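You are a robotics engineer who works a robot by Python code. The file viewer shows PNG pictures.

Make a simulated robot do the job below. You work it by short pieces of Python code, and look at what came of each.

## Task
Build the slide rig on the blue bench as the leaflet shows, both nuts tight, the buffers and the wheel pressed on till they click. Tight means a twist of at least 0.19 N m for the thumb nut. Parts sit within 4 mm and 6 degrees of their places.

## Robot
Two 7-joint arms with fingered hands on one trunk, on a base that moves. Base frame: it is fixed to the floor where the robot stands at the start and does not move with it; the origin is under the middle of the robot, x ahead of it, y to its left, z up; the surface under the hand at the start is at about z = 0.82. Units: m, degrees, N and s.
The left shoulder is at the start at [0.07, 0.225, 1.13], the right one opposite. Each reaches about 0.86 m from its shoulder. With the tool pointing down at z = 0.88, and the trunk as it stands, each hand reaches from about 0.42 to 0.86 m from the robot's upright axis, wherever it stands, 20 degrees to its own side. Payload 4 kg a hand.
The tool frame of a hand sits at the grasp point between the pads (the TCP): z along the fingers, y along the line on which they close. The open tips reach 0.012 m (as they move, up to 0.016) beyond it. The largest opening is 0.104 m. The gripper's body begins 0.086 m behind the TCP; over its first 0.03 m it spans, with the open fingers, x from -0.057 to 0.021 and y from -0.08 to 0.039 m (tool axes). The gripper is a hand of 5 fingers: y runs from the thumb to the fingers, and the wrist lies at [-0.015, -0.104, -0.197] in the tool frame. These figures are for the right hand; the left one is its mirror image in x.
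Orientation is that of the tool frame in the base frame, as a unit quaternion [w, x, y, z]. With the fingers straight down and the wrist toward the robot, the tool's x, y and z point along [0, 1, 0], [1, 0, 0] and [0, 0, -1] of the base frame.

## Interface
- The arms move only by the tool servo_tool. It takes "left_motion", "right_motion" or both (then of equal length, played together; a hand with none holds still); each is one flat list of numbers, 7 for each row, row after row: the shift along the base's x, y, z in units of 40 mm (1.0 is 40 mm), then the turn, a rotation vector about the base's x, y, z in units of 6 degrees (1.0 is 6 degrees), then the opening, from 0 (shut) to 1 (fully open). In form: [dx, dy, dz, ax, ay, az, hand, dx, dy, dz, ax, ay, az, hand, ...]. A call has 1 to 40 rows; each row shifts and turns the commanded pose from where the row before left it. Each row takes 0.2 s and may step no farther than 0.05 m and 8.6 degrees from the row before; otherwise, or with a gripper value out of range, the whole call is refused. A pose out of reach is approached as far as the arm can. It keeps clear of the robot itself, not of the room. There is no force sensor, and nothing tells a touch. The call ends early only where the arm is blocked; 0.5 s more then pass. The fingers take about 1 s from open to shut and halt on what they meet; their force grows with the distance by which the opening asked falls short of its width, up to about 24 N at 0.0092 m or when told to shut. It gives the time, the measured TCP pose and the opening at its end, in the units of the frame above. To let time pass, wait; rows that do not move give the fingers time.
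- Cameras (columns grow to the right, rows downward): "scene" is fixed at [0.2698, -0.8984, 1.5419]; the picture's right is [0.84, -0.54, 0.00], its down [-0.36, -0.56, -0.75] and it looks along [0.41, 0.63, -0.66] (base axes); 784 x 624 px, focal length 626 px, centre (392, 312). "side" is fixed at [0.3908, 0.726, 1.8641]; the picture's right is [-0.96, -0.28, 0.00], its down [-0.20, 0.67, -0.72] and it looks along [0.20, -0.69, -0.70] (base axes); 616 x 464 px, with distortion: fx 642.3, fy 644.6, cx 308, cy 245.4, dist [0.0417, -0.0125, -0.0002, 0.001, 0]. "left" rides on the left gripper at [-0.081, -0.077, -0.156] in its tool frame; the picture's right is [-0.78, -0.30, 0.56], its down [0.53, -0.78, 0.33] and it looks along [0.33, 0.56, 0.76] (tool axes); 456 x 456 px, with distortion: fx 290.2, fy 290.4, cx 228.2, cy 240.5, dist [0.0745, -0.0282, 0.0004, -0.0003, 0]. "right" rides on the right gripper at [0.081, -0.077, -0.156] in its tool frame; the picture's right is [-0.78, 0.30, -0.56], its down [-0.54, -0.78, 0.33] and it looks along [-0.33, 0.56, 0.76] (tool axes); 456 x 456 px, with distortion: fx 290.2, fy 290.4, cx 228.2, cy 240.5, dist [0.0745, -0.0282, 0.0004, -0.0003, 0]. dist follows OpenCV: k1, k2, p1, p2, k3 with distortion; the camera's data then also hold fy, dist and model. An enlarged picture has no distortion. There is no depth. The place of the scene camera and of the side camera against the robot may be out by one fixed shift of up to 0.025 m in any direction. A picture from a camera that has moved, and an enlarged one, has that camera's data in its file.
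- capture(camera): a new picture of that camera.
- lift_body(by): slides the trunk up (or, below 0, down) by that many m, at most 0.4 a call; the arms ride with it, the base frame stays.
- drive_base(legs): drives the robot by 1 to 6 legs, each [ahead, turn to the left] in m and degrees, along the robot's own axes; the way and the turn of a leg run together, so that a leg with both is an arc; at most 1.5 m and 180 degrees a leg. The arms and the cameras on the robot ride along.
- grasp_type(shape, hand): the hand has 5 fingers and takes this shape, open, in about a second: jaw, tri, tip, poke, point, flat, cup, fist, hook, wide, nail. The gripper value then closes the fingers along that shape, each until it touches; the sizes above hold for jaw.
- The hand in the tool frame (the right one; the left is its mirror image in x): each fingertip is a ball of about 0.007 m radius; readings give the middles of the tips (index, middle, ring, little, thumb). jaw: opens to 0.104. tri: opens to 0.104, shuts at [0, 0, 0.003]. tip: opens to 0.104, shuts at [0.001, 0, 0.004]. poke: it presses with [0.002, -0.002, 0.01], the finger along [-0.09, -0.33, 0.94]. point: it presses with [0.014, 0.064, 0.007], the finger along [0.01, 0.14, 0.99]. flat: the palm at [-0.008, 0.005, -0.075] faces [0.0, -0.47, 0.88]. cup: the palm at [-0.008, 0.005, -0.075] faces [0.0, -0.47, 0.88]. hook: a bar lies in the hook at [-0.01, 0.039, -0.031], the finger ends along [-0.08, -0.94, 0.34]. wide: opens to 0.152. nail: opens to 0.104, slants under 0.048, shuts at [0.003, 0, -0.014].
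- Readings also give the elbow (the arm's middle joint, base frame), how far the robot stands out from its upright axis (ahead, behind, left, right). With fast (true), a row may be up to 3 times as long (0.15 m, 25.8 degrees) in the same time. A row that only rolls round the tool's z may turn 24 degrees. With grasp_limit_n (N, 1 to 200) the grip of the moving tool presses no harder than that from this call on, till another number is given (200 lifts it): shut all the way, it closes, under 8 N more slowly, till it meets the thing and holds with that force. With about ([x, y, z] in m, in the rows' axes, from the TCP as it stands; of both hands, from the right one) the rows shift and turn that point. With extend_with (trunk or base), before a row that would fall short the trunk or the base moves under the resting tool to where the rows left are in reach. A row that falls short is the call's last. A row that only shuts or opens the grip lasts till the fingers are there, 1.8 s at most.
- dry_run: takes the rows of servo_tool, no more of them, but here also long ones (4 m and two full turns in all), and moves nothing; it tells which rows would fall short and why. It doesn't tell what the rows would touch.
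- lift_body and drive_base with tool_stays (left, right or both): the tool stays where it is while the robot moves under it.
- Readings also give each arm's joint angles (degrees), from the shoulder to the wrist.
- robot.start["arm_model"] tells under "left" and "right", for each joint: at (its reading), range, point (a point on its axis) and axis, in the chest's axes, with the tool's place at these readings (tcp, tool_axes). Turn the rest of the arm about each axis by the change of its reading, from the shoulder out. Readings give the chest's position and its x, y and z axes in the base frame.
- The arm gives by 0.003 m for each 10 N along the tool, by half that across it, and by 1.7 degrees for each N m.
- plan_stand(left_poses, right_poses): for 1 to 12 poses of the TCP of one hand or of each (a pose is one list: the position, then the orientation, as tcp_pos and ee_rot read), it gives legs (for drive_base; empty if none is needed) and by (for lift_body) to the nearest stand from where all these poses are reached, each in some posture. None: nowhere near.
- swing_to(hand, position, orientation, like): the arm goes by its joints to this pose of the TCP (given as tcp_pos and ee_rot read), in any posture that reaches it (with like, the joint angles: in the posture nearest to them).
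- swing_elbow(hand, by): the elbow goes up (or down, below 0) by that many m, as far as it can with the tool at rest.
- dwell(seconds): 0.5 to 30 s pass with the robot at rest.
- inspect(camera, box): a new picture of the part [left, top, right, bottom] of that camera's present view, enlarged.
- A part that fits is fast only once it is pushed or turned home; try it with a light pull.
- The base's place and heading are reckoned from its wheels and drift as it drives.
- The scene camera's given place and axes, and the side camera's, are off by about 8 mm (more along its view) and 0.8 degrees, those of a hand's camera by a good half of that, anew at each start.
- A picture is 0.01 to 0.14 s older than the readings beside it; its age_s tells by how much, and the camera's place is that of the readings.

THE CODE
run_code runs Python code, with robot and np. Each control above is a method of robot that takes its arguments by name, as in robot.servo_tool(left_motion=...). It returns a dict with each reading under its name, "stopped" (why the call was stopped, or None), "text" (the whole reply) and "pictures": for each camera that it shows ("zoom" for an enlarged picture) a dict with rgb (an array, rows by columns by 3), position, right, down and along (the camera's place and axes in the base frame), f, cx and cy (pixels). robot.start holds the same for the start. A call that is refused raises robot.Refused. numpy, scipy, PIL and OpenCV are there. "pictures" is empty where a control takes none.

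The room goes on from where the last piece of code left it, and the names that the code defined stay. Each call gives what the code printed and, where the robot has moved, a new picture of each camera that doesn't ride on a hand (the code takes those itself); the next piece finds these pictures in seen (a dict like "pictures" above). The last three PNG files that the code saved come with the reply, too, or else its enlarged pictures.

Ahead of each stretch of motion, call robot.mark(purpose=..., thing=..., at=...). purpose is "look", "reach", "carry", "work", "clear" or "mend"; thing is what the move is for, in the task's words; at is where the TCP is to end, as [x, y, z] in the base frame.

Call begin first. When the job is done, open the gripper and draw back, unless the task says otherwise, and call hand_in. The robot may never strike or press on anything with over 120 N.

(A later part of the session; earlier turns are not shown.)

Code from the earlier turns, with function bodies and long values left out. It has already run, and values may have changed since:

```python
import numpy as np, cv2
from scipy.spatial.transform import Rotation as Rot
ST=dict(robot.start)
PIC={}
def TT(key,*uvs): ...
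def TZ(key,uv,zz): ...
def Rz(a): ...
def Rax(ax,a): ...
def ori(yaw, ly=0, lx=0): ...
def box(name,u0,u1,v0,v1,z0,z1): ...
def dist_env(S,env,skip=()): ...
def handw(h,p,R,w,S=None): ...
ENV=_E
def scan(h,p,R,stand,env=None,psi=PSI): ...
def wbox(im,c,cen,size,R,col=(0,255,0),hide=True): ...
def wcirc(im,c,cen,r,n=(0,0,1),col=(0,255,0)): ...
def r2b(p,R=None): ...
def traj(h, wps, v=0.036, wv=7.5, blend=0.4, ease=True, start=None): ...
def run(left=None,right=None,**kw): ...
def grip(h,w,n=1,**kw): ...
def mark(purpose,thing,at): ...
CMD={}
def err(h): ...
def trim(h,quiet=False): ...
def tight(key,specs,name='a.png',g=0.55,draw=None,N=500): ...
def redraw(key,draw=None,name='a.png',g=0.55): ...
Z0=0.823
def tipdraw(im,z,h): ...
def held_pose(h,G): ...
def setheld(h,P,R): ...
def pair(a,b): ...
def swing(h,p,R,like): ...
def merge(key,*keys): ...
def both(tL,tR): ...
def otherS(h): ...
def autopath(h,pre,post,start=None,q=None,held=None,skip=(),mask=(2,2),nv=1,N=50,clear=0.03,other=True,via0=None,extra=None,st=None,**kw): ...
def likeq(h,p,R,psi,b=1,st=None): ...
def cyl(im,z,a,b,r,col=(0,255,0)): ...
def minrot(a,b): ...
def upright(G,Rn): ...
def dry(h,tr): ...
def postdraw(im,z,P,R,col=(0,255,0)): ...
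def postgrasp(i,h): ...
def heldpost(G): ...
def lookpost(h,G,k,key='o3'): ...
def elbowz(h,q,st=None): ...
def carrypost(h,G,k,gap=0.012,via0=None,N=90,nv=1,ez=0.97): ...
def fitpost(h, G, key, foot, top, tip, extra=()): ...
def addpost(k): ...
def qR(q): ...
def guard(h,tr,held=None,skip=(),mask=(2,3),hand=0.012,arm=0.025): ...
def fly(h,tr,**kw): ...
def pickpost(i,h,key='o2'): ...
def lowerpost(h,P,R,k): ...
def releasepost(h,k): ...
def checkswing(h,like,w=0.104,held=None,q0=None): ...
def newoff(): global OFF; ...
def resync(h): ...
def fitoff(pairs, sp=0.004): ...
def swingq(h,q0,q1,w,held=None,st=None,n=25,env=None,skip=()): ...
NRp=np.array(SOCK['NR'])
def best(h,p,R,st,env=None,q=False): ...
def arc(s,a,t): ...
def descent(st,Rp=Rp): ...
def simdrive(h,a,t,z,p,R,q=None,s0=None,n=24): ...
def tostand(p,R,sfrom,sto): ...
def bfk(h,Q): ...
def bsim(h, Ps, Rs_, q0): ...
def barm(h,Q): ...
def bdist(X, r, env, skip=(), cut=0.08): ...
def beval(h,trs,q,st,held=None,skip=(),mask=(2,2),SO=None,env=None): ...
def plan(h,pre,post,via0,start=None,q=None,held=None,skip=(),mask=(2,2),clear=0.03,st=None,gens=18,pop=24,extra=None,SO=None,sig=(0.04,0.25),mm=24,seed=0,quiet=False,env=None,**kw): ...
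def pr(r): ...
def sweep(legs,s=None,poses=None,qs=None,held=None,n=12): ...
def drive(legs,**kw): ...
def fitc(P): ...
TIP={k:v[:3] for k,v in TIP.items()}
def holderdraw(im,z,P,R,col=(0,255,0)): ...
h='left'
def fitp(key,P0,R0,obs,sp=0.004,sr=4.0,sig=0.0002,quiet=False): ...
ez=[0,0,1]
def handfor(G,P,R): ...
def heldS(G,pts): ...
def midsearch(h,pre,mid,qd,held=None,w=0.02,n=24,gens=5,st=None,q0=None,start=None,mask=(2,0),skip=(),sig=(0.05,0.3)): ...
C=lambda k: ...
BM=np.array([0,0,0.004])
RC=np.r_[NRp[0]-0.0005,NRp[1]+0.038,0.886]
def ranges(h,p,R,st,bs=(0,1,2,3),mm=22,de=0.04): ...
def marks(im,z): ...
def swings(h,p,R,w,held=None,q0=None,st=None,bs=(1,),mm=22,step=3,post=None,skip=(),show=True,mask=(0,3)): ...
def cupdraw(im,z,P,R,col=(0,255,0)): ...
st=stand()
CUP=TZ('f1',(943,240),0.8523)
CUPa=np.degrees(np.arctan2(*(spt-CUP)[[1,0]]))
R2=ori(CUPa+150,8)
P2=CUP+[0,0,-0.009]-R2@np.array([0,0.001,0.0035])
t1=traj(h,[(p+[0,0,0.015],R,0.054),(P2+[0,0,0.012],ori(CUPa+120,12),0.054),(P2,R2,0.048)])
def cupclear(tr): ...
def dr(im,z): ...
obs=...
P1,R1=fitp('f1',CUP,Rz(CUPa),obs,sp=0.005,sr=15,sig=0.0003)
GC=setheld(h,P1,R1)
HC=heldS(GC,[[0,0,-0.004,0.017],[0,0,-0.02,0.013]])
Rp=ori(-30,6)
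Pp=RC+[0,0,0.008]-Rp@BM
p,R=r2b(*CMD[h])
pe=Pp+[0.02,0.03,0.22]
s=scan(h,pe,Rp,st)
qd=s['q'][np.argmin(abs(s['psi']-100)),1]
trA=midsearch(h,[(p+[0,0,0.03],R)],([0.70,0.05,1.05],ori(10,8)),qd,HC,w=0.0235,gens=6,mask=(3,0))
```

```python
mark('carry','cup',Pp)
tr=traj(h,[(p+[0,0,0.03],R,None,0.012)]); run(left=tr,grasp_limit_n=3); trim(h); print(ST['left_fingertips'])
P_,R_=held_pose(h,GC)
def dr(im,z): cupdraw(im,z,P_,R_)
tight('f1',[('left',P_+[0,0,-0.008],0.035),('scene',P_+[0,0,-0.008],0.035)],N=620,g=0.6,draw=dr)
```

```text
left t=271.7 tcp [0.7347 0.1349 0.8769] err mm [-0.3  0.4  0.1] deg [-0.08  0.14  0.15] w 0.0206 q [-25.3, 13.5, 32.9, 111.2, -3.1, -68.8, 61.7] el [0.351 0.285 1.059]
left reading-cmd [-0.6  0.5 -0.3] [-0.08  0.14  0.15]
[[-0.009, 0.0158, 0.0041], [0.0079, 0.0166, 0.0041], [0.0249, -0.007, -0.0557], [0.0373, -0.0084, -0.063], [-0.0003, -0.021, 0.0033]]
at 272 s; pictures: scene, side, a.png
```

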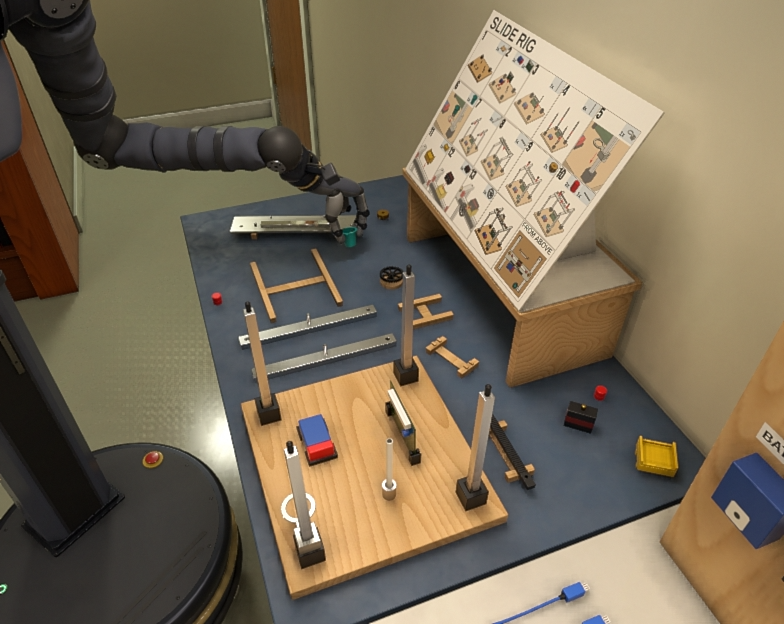

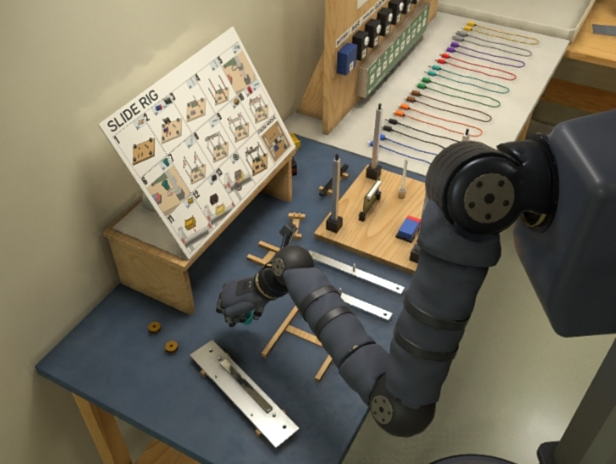

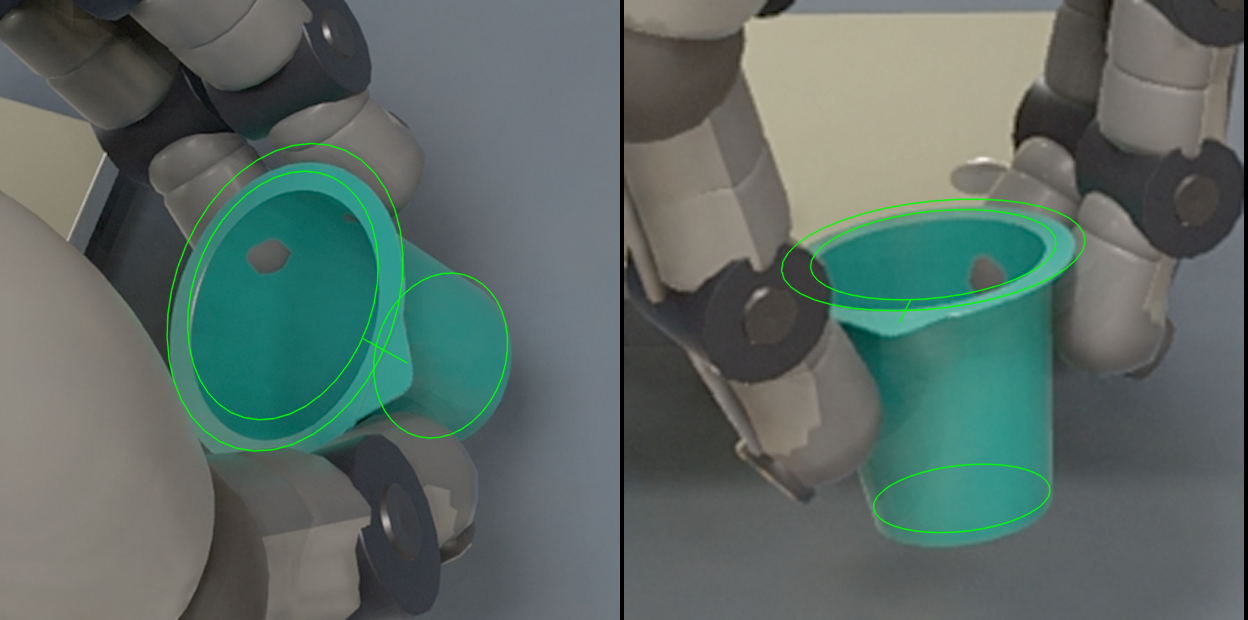

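```python
tr=traj(h,[(trA[-1][0],trA[-1][1])],v=0.03); fly(h,tr,held=HC,mask=(0,0)); print(ST['left_fingertips'])
x=swingq(h,np.radians(ST[h+'_joint angles']),qd,0.024,HC); print({k:round(float(v)*1000) for k,v in x.items() if k not in('pp','RR')}, 'max tilt',max(np.degrees(np.arccos(-R_[2,2])) for R_ in x['RR']))
assert x['hand']>0.035 and x['arm']>0.05 and x['sink']<0.04 and ST['left_grip_width']>0.018
swing(h,pe,Rp,np.degrees(qd)); print(ST['left_fingertips'])
tr=traj(h,[(Pp+[0.006,0.012,0.1],Rp),(Pp+[0,0,0.032],Rp,None,0.02)]); fly(h,tr,held=HC,mask=(0,0),hand=0.006); print(ST['left_fingertips'])
P_,R_=held_pose(h,GC)
def dr(im,z): cupdraw(im,z,P_,R_); wcirc(im,z,RC,0.0147,col=(255,0,0))
tight('f1',[('left',P_+[0,0,-0.018],0.045),('scene',P_+[0,0,-0.018],0.045),('right',P_+[0,0,-0.018],0.045)],N=620,g=0.6,draw=dr)
```

```text
left t=274.2 tcp [0.7528 0.0808 1.0956] err mm [-1.1 -0.  -0.2] deg [ 0.06 -0.21  0.03] w 0.0206 q [-25.1, 29.2, 61.5, 114.6, 68.9, -80.0, 47.2] el [0.429 0.324 1.095]
left reading-cmd [-0.5 -0.6  0.2] [ 0.05 -0.21  0.03]
[[-0.009, 0.0158, 0.0041], [0.0079, 0.0166, 0.0041], [0.0249, -0.007, -0.0557], [0.0361, -0.0084, -0.063], [-0.0003, -0.021, 0.0033]]
{'hand': 43, 'arm': 182, 'body': 141, 'hb': 274, 'dev': 110, 'sink': 8, 'L': 736} max tilt 67.74809732623082
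left t=279.3 tcp [ 0.5194 -0.3683  1.1175] err mm [ 0.9  0.7 -0.5] deg [0.23 0.03 0.02] w 0.0204 q [95.3, 25.8, -104.1, 101.5, 54.8, -81.6, 109.1] el [ 0.625 -0.042  1.382]
[[-0.009, 0.0158, 0.0041], [0.0079, 0.0166, 0.0041], [0.0249, -0.007, -0.0557], [0.0361, -0.0084, -0.063], [-0.0003, -0.021, 0.0033]]
left t=281.8 tcp [ 0.4976 -0.3997  0.93  ] err mm [-0.9 -0.7  0. ] deg [ 0.14 -0.05 -0.12] w 0.0204 q [76.3, 13.6, -112.9, 80.5, 39.3, -68.3, 116.8] el [ 0.577 -0.091  1.269]
left reading-cmd [-0.4 -0.5 -0.3] [ 0.14 -0.05 -0.12]
[[-0.009, 0.0158, 0.0041], [0.0079, 0.0166, 0.0041], [0.0249, -0.007, -0.0557], [0.0361, -0.0084, -0.063], [-0.0003, -0.021, 0.0033]]
at 282 s; pictures: scene, side, a.png
```

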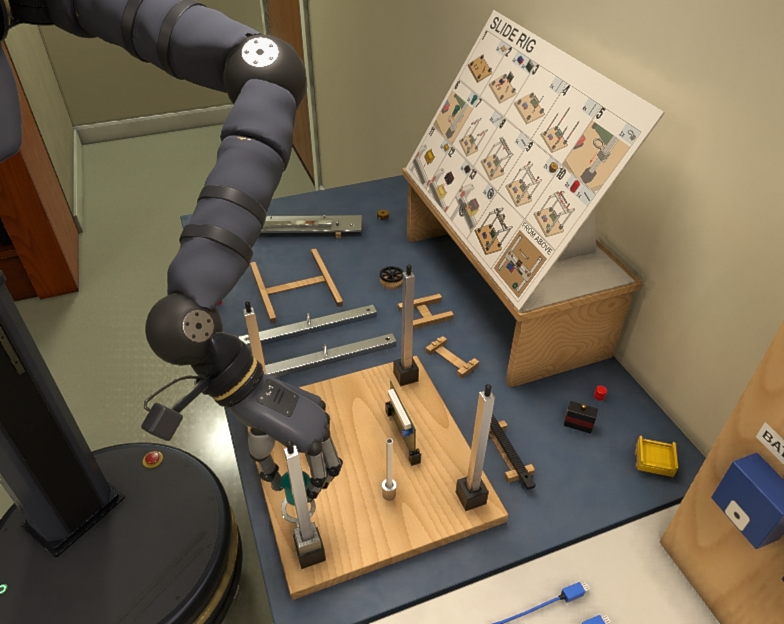

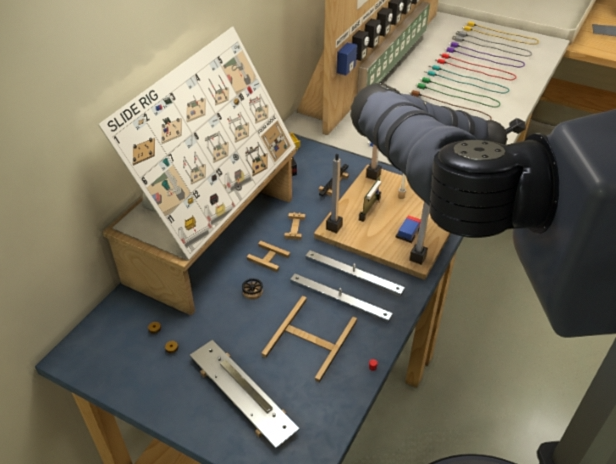

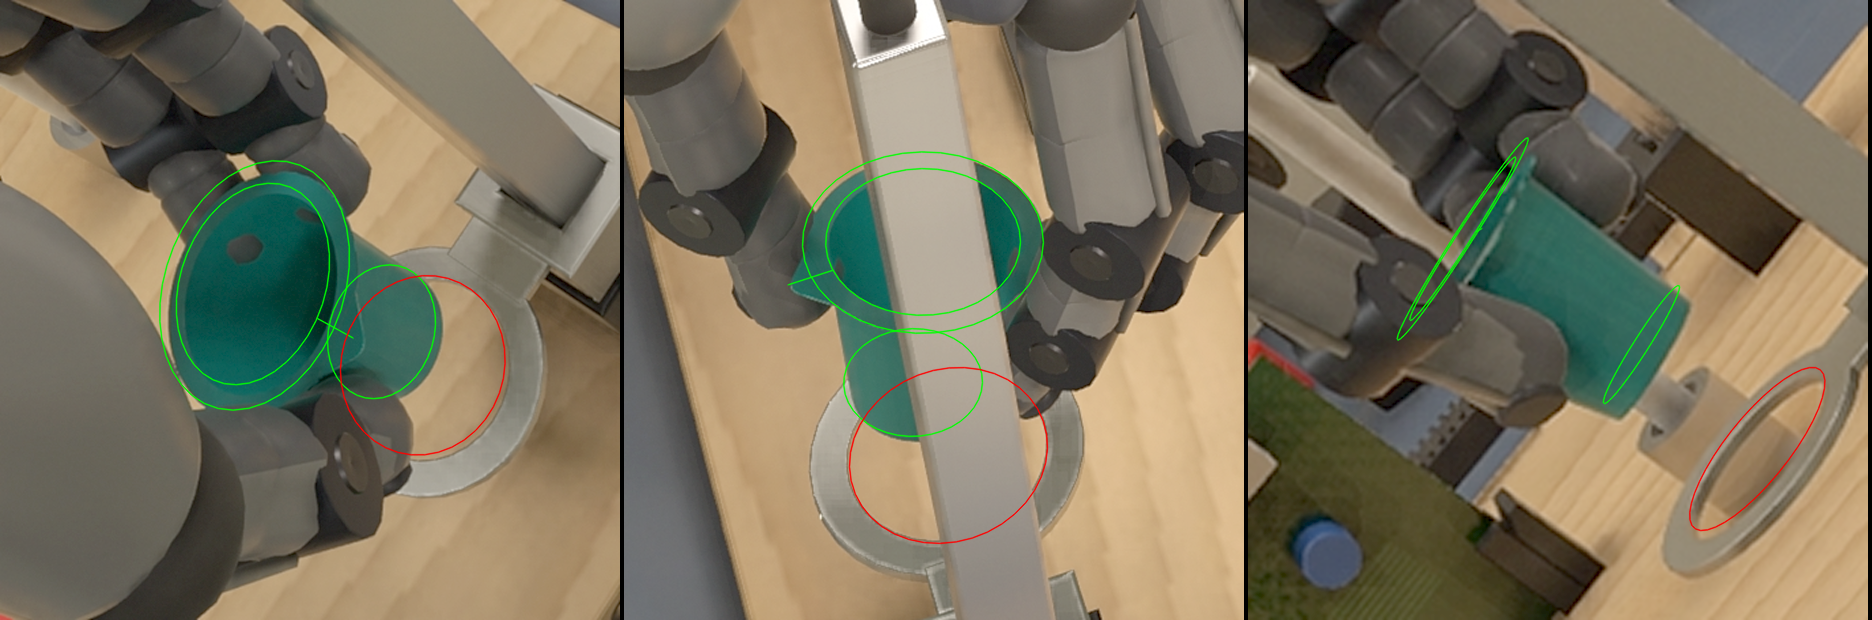

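```python
obs=[('c',[0,0,0],ez,0.017,(168,335),(288,171),(354,255),(215,215),(1041,245),(985,170),(850,322),(985,322)),('c',[0,0,0],ez,0.01375,(185,325),(283,193),(334,265),(240,398),(826,250),(1020,245)),('p',[0.0215,0,0],(361,355),(789,288)),('c',[0,0,-0.0293],ez,0.01,(443,330),(843,380),(905,440))]
P1,R1=fitp('f1',P_,R_,obs,sp=0.004,sr=8,sig=0.0003); GC=setheld(h,P1,R1); print(R1.round(3),np.degrees(np.arctan2(R1[1,0],R1[0,0])))
tight('f2',[('scene',TIP['NR'],0.02),('right',np.r_[NRp,1.0],0.09),('left',np.r_[NRp,1.0],0.06)],N=600,g=0.6,draw=marks)
```

```text
fit [ 0.5001 -0.3972  0.936 ] d mm [ 0.1  1.1 -3.2] deg [-0.4  1.1 -0.4] sd [0.1 0.1 0.3] [0.6 0.4 0.7] 
  res [ 0.1  0.5  0.2 -0.7 -0.3  0.3  0.4 -0.5 -0.1  0.5  0.1  0.3  0.1 -0.  -0.1 -0.   0.1  0.   0.8 -0.7  0.2 -0.2 -0.3]
[[-0.968  0.156  0.197]
 [-0.136 -0.984  0.114]
 [ 0.211  0.083  0.974]] -172.0237751377783
at 282 s; pictures: a.png
```

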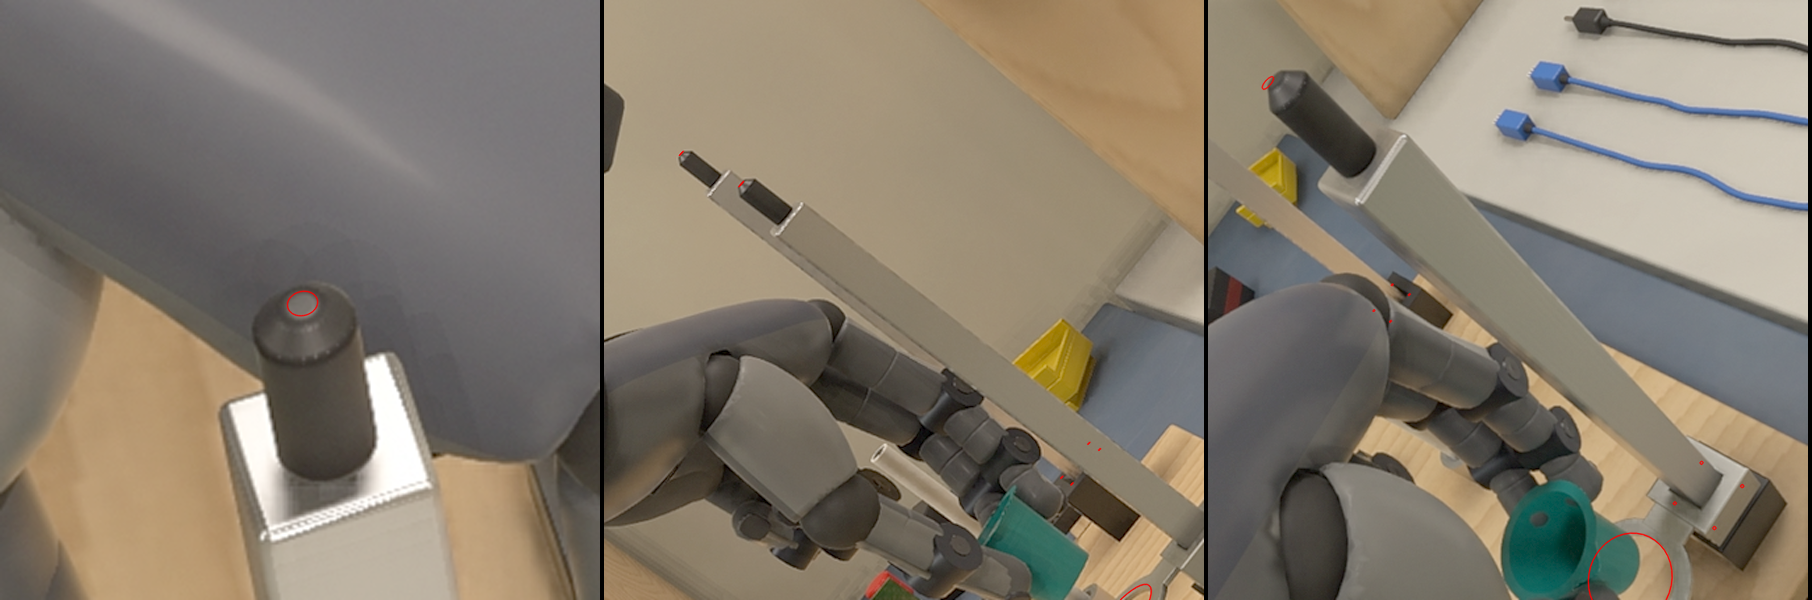

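```python
q0=np.radians(ST[h+'_joint angles']); tipsT=np.array(ST['left_fingertips'])[[0,1,4]]
for tv in (2,5,8):
  for yw in (180,183):
    Rcup=Rax([1,0,0],-tv)@Rz(yw)
    pa,Ra=handfor(GC,RC+[0,0,0.016]+Rcup@[0,0,0]+[0,0.016*np.tan(np.radians(tv)),0],Rcup)
    S=handw(h,pa,Ra,0.036); print(tv,yw,dist_env(S,ENV,('ringR',)),((pa+tipsT@Ra.T)[:,2]-0.007-0.886).round(4)); pr(beval(h,[traj(h,[(pa,Ra)])],q0,st,mask=(0,0),skip=('ringR',))[0])
```

```text
2 180 (np.float64(-0.0040564448922574435), 'PNR', np.int64(1)) [ 0.      0.0013 -0.0036]
{'m': 27, 'mend': 27, 'hand': -3, 'arm': 57, 'body': 80, 'other': 1000, 'travel': 34, 'jump': 3, 'n': 5, 'e': 0} [  74.    7. -120.   75.   33.  -70.  113.]
2 183 (np.float64(-0.0031966921212906573), 'PNR', np.int64(1)) [ 0.      0.0013 -0.0035]
{'m': 28, 'mend': 28, 'hand': -1, 'arm': 60, 'body': 80, 'other': 1000, 'travel': 36, 'jump': 3, 'n': 5, 'e': 0} [  74.    6. -119.   73.   34.  -72.  114.]
5 180 (np.float64(-0.00012315405094835002), 'PNR', np.int64(2)) [ 0.001   0.0016 -0.0041]
{'m': 27, 'mend': 27, 'hand': 0, 'arm': 51, 'body': 80, 'other': 1000, 'travel': 32, 'jump': 4, 'n': 5, 'e': 0} [  74.    8. -120.   76.   29.  -70.  117.]
5 183 (np.float64(0.0008938272007026019), 'PNR', np.int64(1)) [ 0.001   0.0015 -0.0041]
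{'m': 28, 'mend': 28, 'hand': 1, 'arm': 54, 'body': 80, 'other': 1000, 'travel': 35, 'jump': 4, 'n': 5, 'e': 0} [  73.    7. -119.   75.   30.  -72.  118.]
8 180 (np.float64(0.0025447114206776176), 'PNR', np.int64(2)) [ 0.002   0.0019 -0.0047]
{'m': 27, 'mend': 27, 'hand': 3, 'arm': 45, 'body': 80, 'other': 1000, 'travel': 38, 'jump': 6, 'n': 5, 'e': 0} [  73.    9. -120.   78.   25.  -70.  121.]
8 183 (np.float64(0.004194232150535267), 'PNR', np.int64(2)) [ 0.002   0.0018 -0.0046]
{'m': 27, 'mend': 27, 'hand': 4, 'arm': 48, 'body': 80, 'other': 1000, 'travel': 41, 'jump': 5, 'n': 5, 'e': 0} [  73.    8. -120.   77.   27.  -72.  122.]
at 282 s; pictures: none, as the robot has not moved
```

```python
for keep in (1.0,0.75):
  for dy in (0,-4,-7):
    Rl=minrot(R1[:,2],[0,0,1]); tilt=Rot.from_matrix(Rl.T).as_rotvec(); Rcup=Rot.from_rotvec(tilt*keep).as_matrix()@Rz(dy)@Rl@R1
    pa,Ra=handfor(GC,RC+[0.0005,0.001,0]+Rcup@[0,0,0.017],Rcup)
    S=handw(h,pa,Ra,0.034); print(keep,dy,dist_env(S,ENV,('ringR',)),((pa+tipsT@Ra.T)[:,2]-0.007-0.886).round(4)); pr(beval(h,[traj(h,[(pa,Ra)])],q0,st,mask=(0,0),skip=('ringR',))[0])
print(dist_env(handw(h,*r2b(*CMD[h]),0.022),ENV,('ringR',)))
```

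```text
1.0 0 (np.float64(0.01052071963562503), 'PNR', np.int64(8)) [ 0.0003 -0.0014  0.0002]
{'m': 33, 'mend': 33, 'hand': 9, 'arm': 52, 'body': 80, 'other': 1000, 'travel': 17, 'jump': 2, 'n': 4, 'e': 0} [  73.   12. -114.   76.   37.  -65.  118.]
1.0 -4 (np.float64(0.008776152109015382), 'PNR', np.int64(8)) [ 0.0006 -0.0012 -0.0001]
{'m': 32, 'mend': 32, 'hand': 9, 'arm': 46, 'body': 80, 'other': 1000, 'travel': 20, 'jump': 2, 'n': 4, 'e': 0} [  73.   13. -115.   78.   35.  -63.  117.]
1.0 -7 (np.float64(0.007496844893486564), 'PNR', np.int64(8)) [ 0.0009 -0.0011 -0.0003]
{'m': 31, 'mend': 31, 'hand': 8, 'arm': 42, 'body': 80, 'other': 1000, 'travel': 24, 'jump': 3, 'n': 4, 'e': 0} [  74.   14. -116.   79.   33.  -61.  116.]
0.75 0 (np.float64(0.009871380528262544), 'PNR', np.int64(0)) [ 0.0004 -0.0005 -0.0003]
{'m': 32, 'mend': 32, 'hand': 9, 'arm': 56, 'body': 80, 'other': 1000, 'travel': 18, 'jump': 3, 'n': 4, 'e': 0} [  73.   10. -115.   75.   37.  -68.  117.]
0.75 -4 (np.float64(0.008297655282324796), 'PNR', np.int64(8)) [ 0.0006 -0.0004 -0.0005]
{'m': 31, 'mend': 31, 'hand': 9, 'arm': 53, 'body': 80, 'other': 1000, 'travel': 21, 'jump': 2, 'n': 4, 'e': 0} [  74.   11. -116.   76.   35.  -65.  116.]
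0.75 -7 (np.float64(0.0070085761840703855), 'PNR', np.int64(8)) [ 0.0008 -0.0003 -0.0007]
{'m': 30, 'mend': 30, 'hand': 8, 'arm': 48, 'body': 80, 'other': 1000, 'travel': 23, 'jump': 2, 'n': 4, 'e': 0} [  74.   12. -117.   77.   34.  -64.  115.]
(np.float64(0.008965362647955381), 'PNR', np.int64(8))
at 282 s; pictures: none, as the robot has not moved
```

```python
Rcup=Rot.from_rotvec(tilt*0.75).as_matrix()@Rz(-7)@Rl@R1
pa,Ra=handfor(GC,RC+[0.0005,0.001,0]+Rcup@[0,0,0.0183],Rcup)
tr=traj(h,[(pa+[0,0,0.014],Ra,None,0.012),(pa,Ra,None,0.007)]); dry(h,tr); run(left=tr); err(h)
mark('clear','cup',pa+[0.01,0.03,0.1])
run(left=[(pa,Ra,0.0285),(pa,Ra,0.036)]); print(ST['left_fingertips'])
def dr(im,z): cupdraw(im,z,RC+[0,0,0.001],Rz(180))
tight('f1',[('left',RC,0.04),('scene',RC,0.04),('right',RC,0.04)],N=620,g=0.6,draw=dr)
```

```text
left t=283.4 tcp [ 0.4997 -0.3994  0.8979] err mm [-0.3 -0.9  0.1] deg [-0.19 -0.12 -0.03] w 0.0204 q [73.4, 12.5, -115.8, 77.7, 32.8, -64.1, 114.6] el [ 0.569 -0.088  1.252]
left reading-cmd (bench axes) [[-0.3, -0.9, 0.1], [-2.2, -0.7, -0.6], [0.0, -0.9, 0.7]] mean [-0.8 -0.8  0.1]
left t=284.8 tcp [ 0.4997 -0.3995  0.8982] err mm [-0.3 -1.   0.4] deg [-0.25 -0.02 -0.04] w 0.0340 q [73.4, 12.5, -115.7, 77.7, 32.8, -64.1, 114.6] el [ 0.569 -0.09   1.252]
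[[-0.0084, 0.0246, 0.0028], [0.0093, 0.0249, 0.0033], [0.0254, -0.0072, -0.0549], [0.0367, -0.008, -0.0617], [-0.0003, -0.026, 0.0028]]
at 285 s; pictures: scene, side, a.png
```

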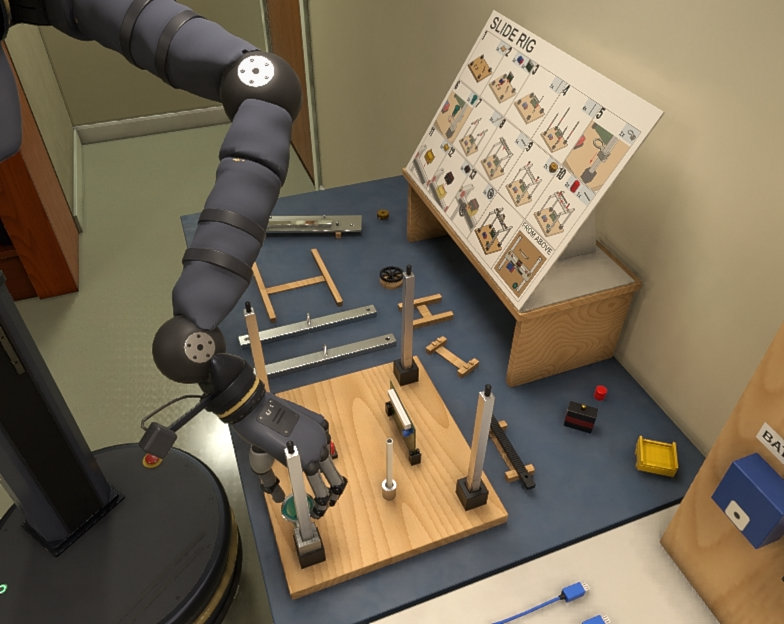

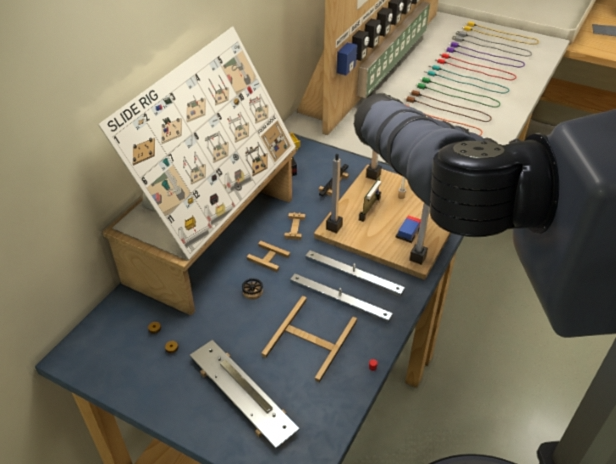

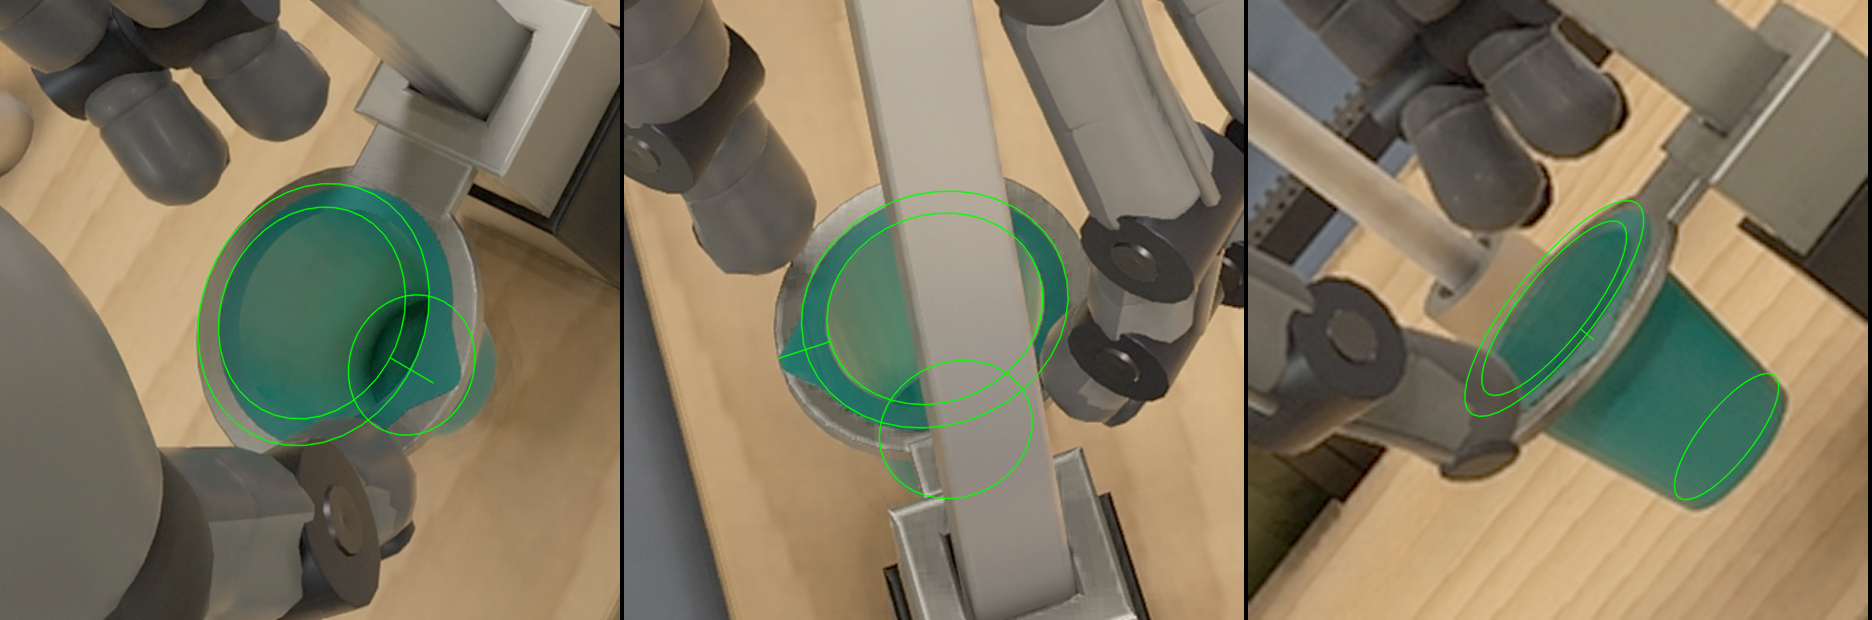

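```python
box('cupR',0.478,0.52,-0.42,-0.378,0.85,0.888)
for nm,c in (('b1',[0.606,-0.037]),('b2',[0.612,-0.117])):
    tight(nm+'s',[('scene',[c[0]+d,c[1],0.836+(0.008 if d==0 else 0)],0.02) for d in (-0.106,0,0.106)],N=320,g=0.7,name='x.png')
    tight(nm+'d',[('side',[c[0]+d,c[1],0.836+(0.008 if d==0 else 0)],0.02) for d in (-0.106,0,0.106)],N=320,g=0.7,name='x.png')
    merge(nm,nm+'s',nm+'d'); redraw(nm,name=nm+'.png',g=0.8)
```

```text
at 285 s; pictures: b1.png, x.png, b2.png
```

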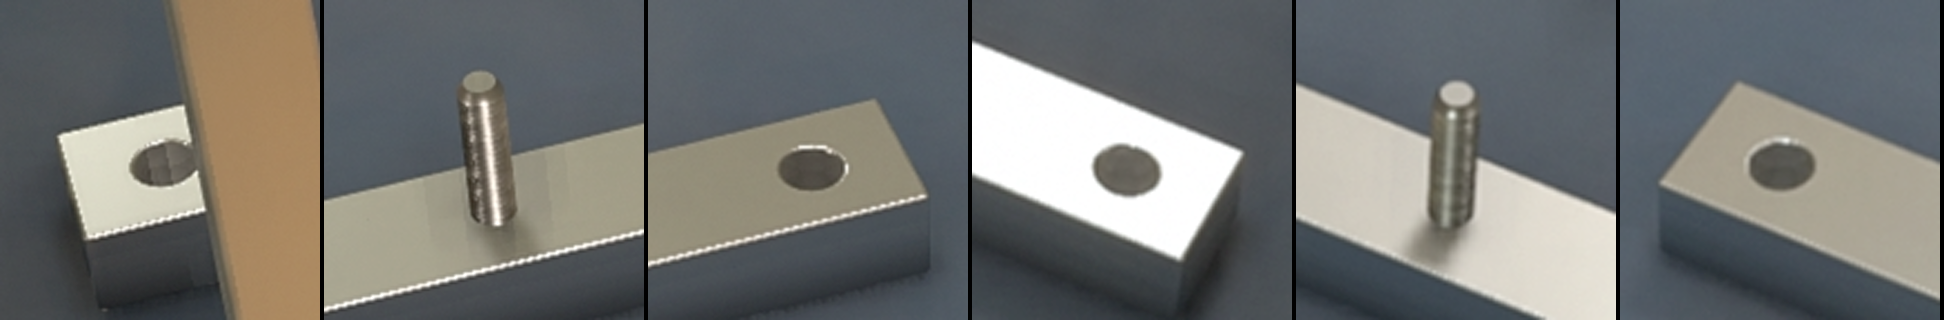

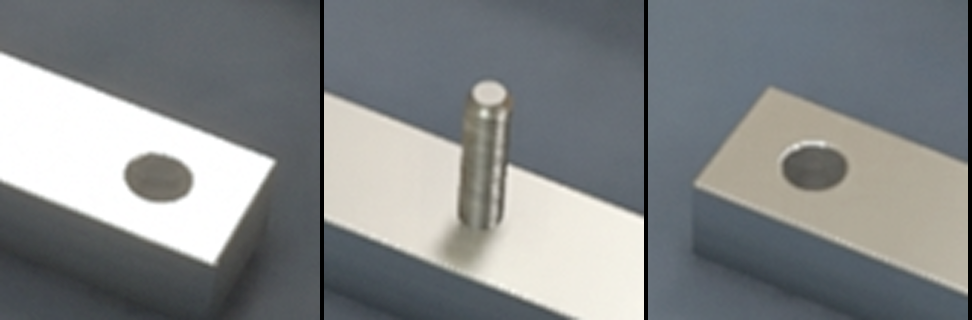

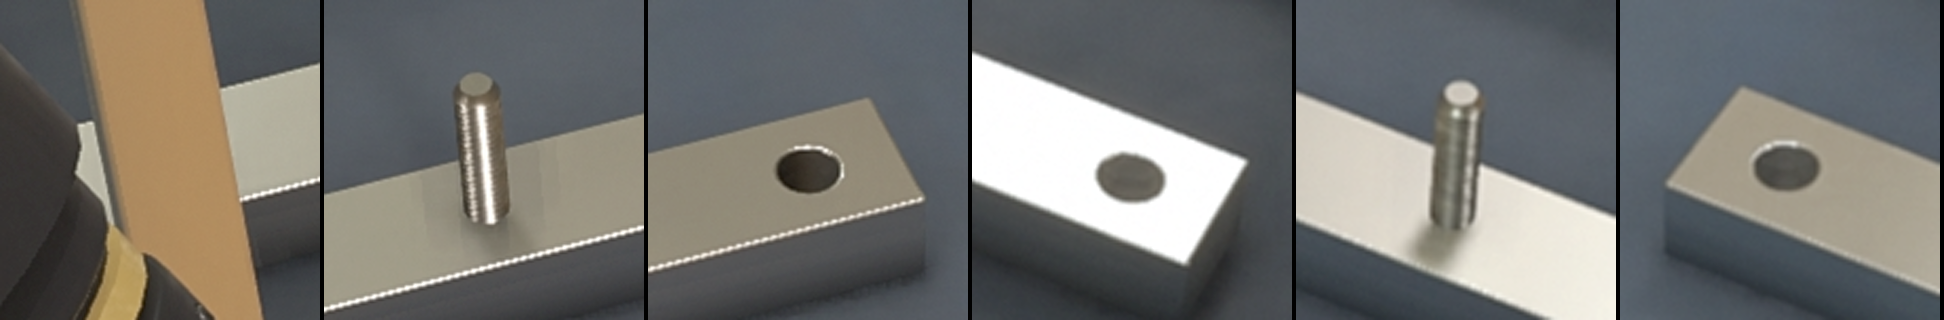

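```python
b1n=TT('b1',(164,162),(1127,169)); b1f=TT('b1',(813,168),(1781,165)); b1s=TT('b1',(479,81),(1457,93)); b2f=TT('b2',(809,170),(1786,166)); b2s=TT('b2',(476,83),(1461,94)); b2n=TZ('b2',(1131,176),b2f[2])
for x in (b1n,b1f,b1s,b2n,b2f,b2s): print(np.round(x,4))
print(TT('b1',(876,100),(1662,183)),TT('b1',(923,197),(1738,82)))
BAR={1:((b1n[:3]+b1f[:3])/2,np.degrees(np.arctan2(*(b1f[:3]-b1n[:3])[[1,0]]))),2:((b2n[:3]+b2f[:3])/2,np.degrees(np.arctan2(*(b2f[:3]-b2n[:3])[[1,0]])))}; print(BAR)
def bardraw(im,z,P,R,col=(0,255,0)):
    wbox(im,z,P+R@[0,0,-0.006],[0.232,0.02,0.012],R,col)
    for d in (-0.106,0.106): wcirc(im,z,P+R@[d,0,0],0.0042,R[:,2],col)
    wcirc(im,z,P+R@[0,0,0.021],0.002,R[:,2],col)
Rb=ori(BAR[2][1]-90); Pb=np.r_[BAR[2][0][:2],Z0+0.0085]-Rb@BM
p,R=r2b(*CMD[h]); q0=np.radians(ST[h+'_joint angles'])
pre=[(p+[0.003,0.006,0.02],R,0.036,0.015),(p+[0.025,0.03,0.09],R,0.036)]
tr,qe=plan(h,pre,[(Pb+[0,0.005,0.10],Rb,0.04),(Pb+[0,0,0.03],Rb,0.04,0.025),(Pb,Rb,0.04)],[([0.58,-0.31,1.08],ori(-50,0)),([0.60,-0.17,1.06],ori(-80,0))],mask=(5,5),gens=14,skip=('stud2','bar2'))
print(np.degrees(plan.last['Q'][::3]).round())
```

```text
[ 0.4539 -0.8156  1.5509  0.    ]
[ 0.4539 -0.8156  1.5509  0.    ]
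[ 0.4539 -0.8156  1.5509  0.    ]
[ 0.4539 -0.8156  1.5509]
[ 0.4539 -0.8156  1.5509  0.    ]
[ 0.4539 -0.8156  1.5509  0.    ]
[ 0.4539 -0.8156  1.5509  0.    ] [ 0.4539 -0.8156  1.5509  0.    ]
{1: (array([ 0.4539, -0.8156,  1.5509]), np.float64(-112.9321004375898)), 2: (array([ 0.4539, -0.8156,  1.5509]), np.float64(21.80140948635181))}
left plan cost 1824 {'m': 2, 'mend': 8, 'hand': 42, 'arm': 36, 'body': 51, 'other': 1000, 'travel': 995, 'jump': 13, 'n': 45, 'e': 350} qend [  63.  -21. -105.    6.   87.  -46.   31.]
[[  74.   13. -116.   78.   33.  -64.  114.]
 [  81.   20. -114.   91.   37.  -69.  113.]
 [  86.   19. -113.   88.   56.  -75.   96.]
 [  86.   11. -113.   71.   73.  -86.   75.]
 [  87.   20. -108.   73.   83.  -88.   70.]
 [  89.   38. -100.   81.   93.  -84.   70.]
 [  87.   53.  -93.   82.  106.  -80.   67.]
 [  85.   58.  -89.   80.  114.  -76.   65.]
 [  85.   42.  -91.   71.  106.  -69.   62.]
 [  84.   23.  -93.   54.   99.  -64.   55.]
 [  81.    3.  -94.   29.   96.  -59.   43.]
 [  77.   -8.  -96.   18.   94.  -56.   36.]
 [  74.  -17.  -97.    6.   93.  -53.   29.]
 [  71.  -14. -102.   18.   88.  -50.   37.]
 [  66.  -20. -103.    6.   88.  -48.   31.]]
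at 285 s; pictures: none, as the robot has not moved
```

```python
def join(key,*keys):
    L=[];x=0
    for k in keys:
        for z,_ in PIC[k]: L.append((z,x)); x+=z['rgb'].shape[1]+4
    PIC[key]=L
join('b1','b1s','b1d'); join('b2','b2s','b2d')
b1n=TT('b1',(164,162),(1127,169)); b1f=TT('b1',(813,168),(1781,165)); b1s=TT('b1',(479,81),(1457,93)); b2f=TT('b2',(809,170),(1786,166)); b2s=TT('b2',(476,83),(1461,94)); b2n=TZ('b2',(1131,176),b2f[2])
for x in (b1n,b1f,b1s,b2n,b2f,b2s): print(np.round(x,4))
print(TT('b1',(876,100),(1662,183)),TT('b1',(923,197),(1738,82)))
BAR={1:((b1n[:3]+b1f[:3])/2,np.degrees(np.arctan2(*(b1f[:3]-b1n[:3])[[1,0]]))),2:((b2n[:3]+b2f[:3])/2,np.degrees(np.arctan2(*(b2f[:3]-b2n[:3])[[1,0]])))}; print(BAR)
Rb=ori(BAR[2][1]-90); Pb=np.r_[BAR[2][0][:2],Z0+0.0085]-Rb@BM
tr,qe=plan(h,pre,[(Pb+[0,0.005,0.10],Rb,0.04),(Pb+[0,0,0.03],Rb,0.04,0.025),(Pb,Rb,0.04)],[([0.58,-0.31,1.08],ori(-50,0)),([0.60,-0.17,1.06],ori(-80,0))],mask=(5,5),gens=14,skip=('stud2','bar2'))
print(np.degrees(plan.last['Q'][::3]).round())
```

```text
[ 0.5004 -0.0361  0.8351  0.1103]
[ 0.7124 -0.0371  0.8349  0.0089]
[ 0.6064 -0.0367  0.8571  0.0525]
[ 0.506  -0.1158  0.8349]
[ 0.7178 -0.1174  0.8349  0.0181]
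[ 0.6119 -0.1163  0.8569  0.0002]
[ 0.724  -0.0277  0.8348  0.0862] [ 0.7236 -0.0468  0.8349  0.3113]
{1: (array([ 0.6064, -0.0366,  0.835 ]), np.float64(-0.28055859437777925)), 2: (array([ 0.6119, -0.1166,  0.8349]), np.float64(-0.43195247159670774))}
left plan cost 60 {'m': 25, 'mend': 40, 'hand': 44, 'arm': 50, 'body': 80, 'other': 1000, 'travel': 465, 'jump': 12, 'n': 20, 'e': 0} qend [  54.   65. -107.   98.   20.  -12.   51.]
[[  74.   13. -116.   78.   33.  -64.  114.]
 [  81.   20. -114.   91.   37.  -69.  113.]
 [  93.   31. -112.   98.   60.  -67.   87.]
 [  95.   52. -113.  111.   69.  -55.   61.]
 [  88.   69. -119.  117.   58.  -36.   41.]
 [  74.   73. -120.  111.   36.  -16.   39.]
 [  55.   65. -108.   99.   20.  -12.   50.]]
at 285 s; pictures: none, as the robot has not moved
```

```python
Pb=np.r_[BAR[2][0][:2],Z0+0.0113]
tr,qe=plan(h,pre,[(Pb+[0,0.005,0.10],Rb,0.04),(Pb+[0,0,0.03],Rb,0.04,0.025),(Pb,Rb,0.04)],[([0.58,-0.31,1.08],ori(-50,0)),([0.60,-0.17,1.06],ori(-80,0))],mask=(5,5),gens=16,skip=('stud2','bar2'),extra=lambda r:2*max(0,np.degrees(r['Q'][:,5].max())+22))
k=max(i for i,t in enumerate(tr) if t[0][2]>Pb[2]+0.022); t1=tr[:k+1]
print([round(dist_env(handw(h,*t),ENV,('ringR','cupR'))[0]*1000) for t in t1])
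run(left=t1[:4]) if False else None
mark('reach','cross bar',Pb); dry(h,t1); run(left=t1); trim(h); print(ST['left_fingertips'])
def dr(im,z): bardraw(im,z,BAR[2][0],Rz(BAR[2][1])); tipdraw(im,z,'left')
tight('f1',[('left',Pb+[0,0,0.012],0.05),('scene',Pb+[0,0,0.012],0.05),('side',Pb+[0,0,0.012],0.05)],N=600,g=0.7,draw=dr)
```

```text
left plan cost 82 {'m': 25, 'mend': 40, 'hand': 46, 'arm': 50, 'body': 80, 'other': 1000, 'travel': 471, 'jump': 14, 'n': 20, 'e': 0} qend [  54.   65. -107.   98.   20.  -12.   50.]
[8, 11, 20, 35, 53, 64, 75, 83, 68, 55, 55, 46, 43, 53, 67, 50, 29, 17]
left t=289.0 tcp [ 0.6112 -0.1162  0.8611] err mm [-0.7  0.  -0.1] deg [ 0.13 -0.1   0.16] w 0.0379 q [59.0, 67.4, -109.9, 102.3, 24.8, -13.7, 46.9] el [0.662 0.206 1.276]
left reading-cmd [-0.8  0.   0.1] [ 0.12 -0.1   0.16]
[[-0.009, 0.0268, 0.0039], [0.0086, 0.0272, 0.0035], [0.0254, -0.0072, -0.0549], [0.0367, -0.008, -0.0617], [0.0006, -0.0269, 0.0021]]
at 289 s; pictures: scene, side, a.png
```

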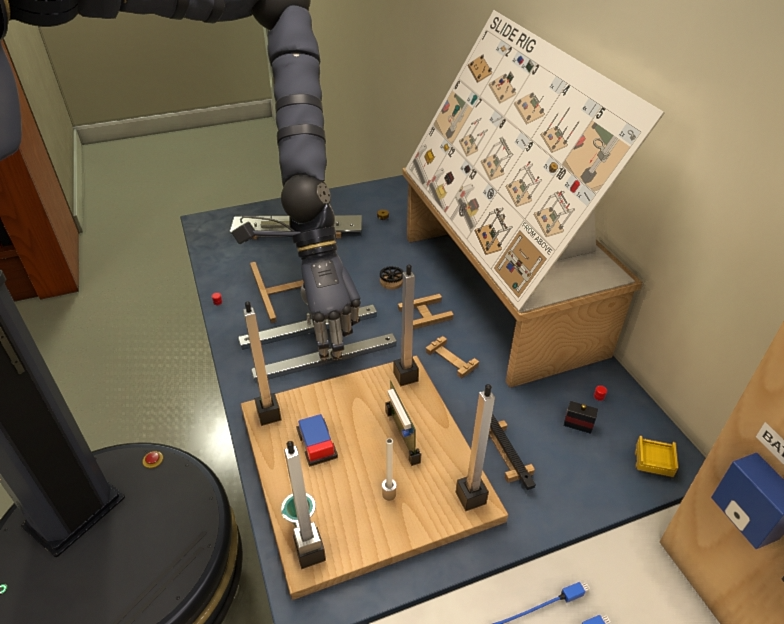

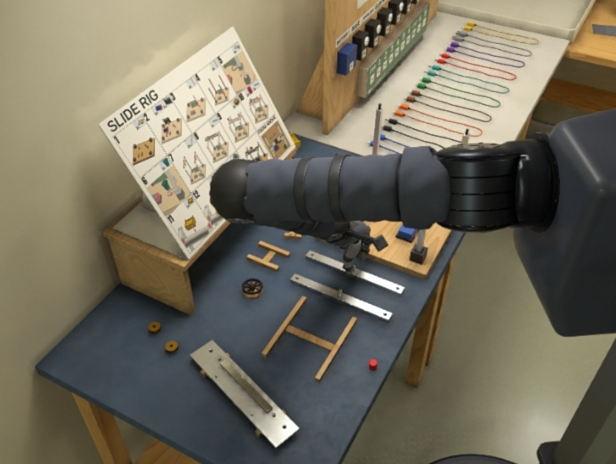

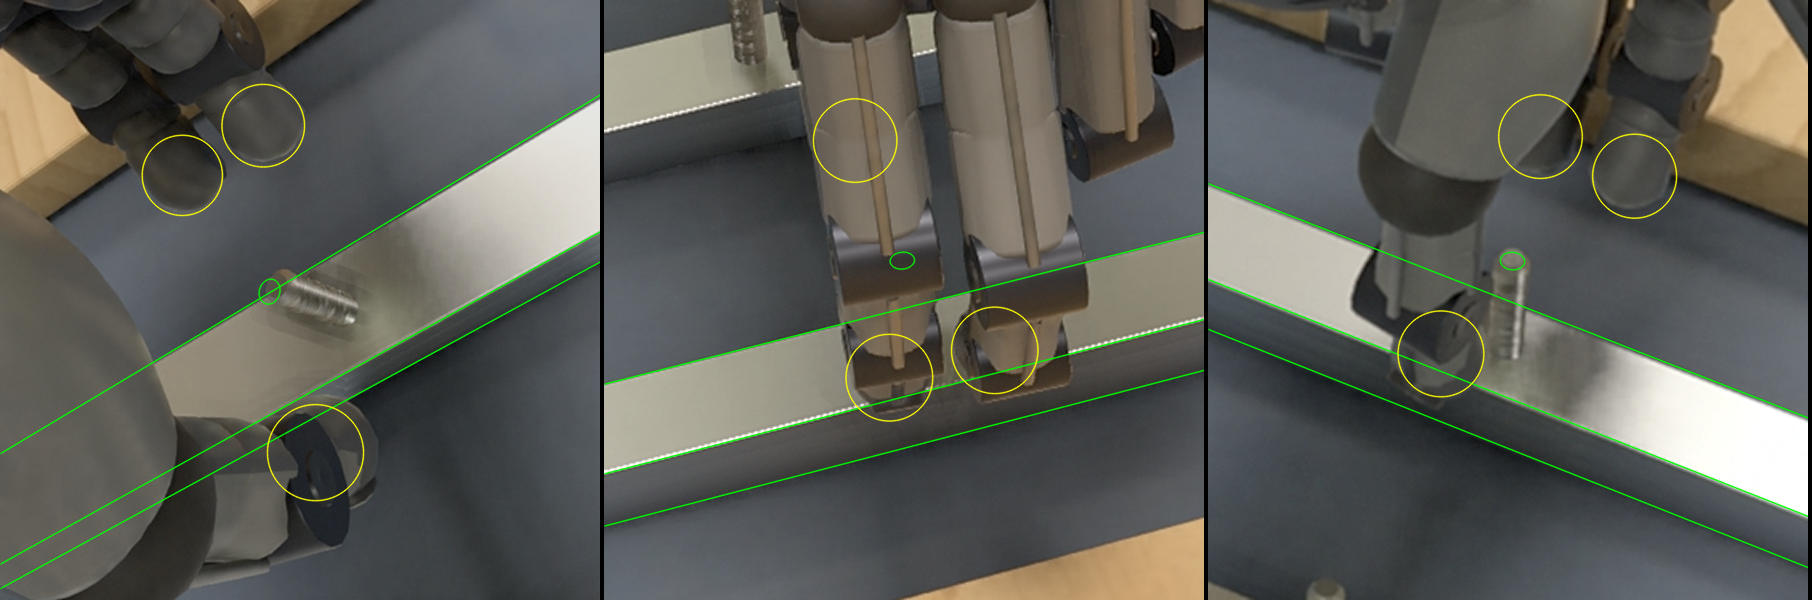

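```python
Pb=np.r_[BAR[2][0][:2],Z0+0.0103]
tr=traj(h,[(Pb,Rb,0.036,0.012)]); dry(h,tr); run(left=tr); err(h)
grip(h,0,grasp_limit_n=200); print(ST['left_fingertips']); err(h)
def dr(im,z): bardraw(im,z,BAR[2][0],Rz(BAR[2][1])); tipdraw(im,z,'left')
tight('f1',[('left',Pb,0.04),('scene',Pb,0.04),('side',Pb,0.04)],N=600,g=0.6,draw=dr)
```

```text
left t=290.4 tcp [ 0.6127 -0.117   0.8336] err mm [ 0.8 -0.4  0.3] deg [ 0.24 -0.09  0.16] w 0.0358 q [52.5, 64.6, -105.4, 97.2, 20.8, -11.8, 49.1] el [0.658 0.2   1.257]
left reading-cmd (bench axes) [[0.8, -0.4, 0.3], [0.1, 0.4, -1.6], [0.9, -0.8, 0.5]] mean [ 0.6 -0.2 -0.3]
left t=291.7 tcp [ 0.613  -0.1168  0.8334] err mm [ 1.1 -0.2  0.1] deg [ 0.24 -0.09  0.16] w 0.0152 q [52.4, 64.6, -105.4, 97.2, 20.7, -11.9, 49.1] el [0.658 0.2   1.257]
[[-0.0093, 0.0135, 0.0043], [0.0091, 0.0133, 0.0035], [0.0254, -0.0068, -0.0571], [0.0361, -0.0077, -0.064], [0.0002, -0.0163, 0.0036]]
left reading-cmd (bench axes) [[1.1, -0.2, 0.1], [0.1, 0.5, -1.8], [0.8, 0.1, -0.3]] mean [ 0.7  0.1 -0.7]
at 292 s; pictures: scene, side, a.png
```

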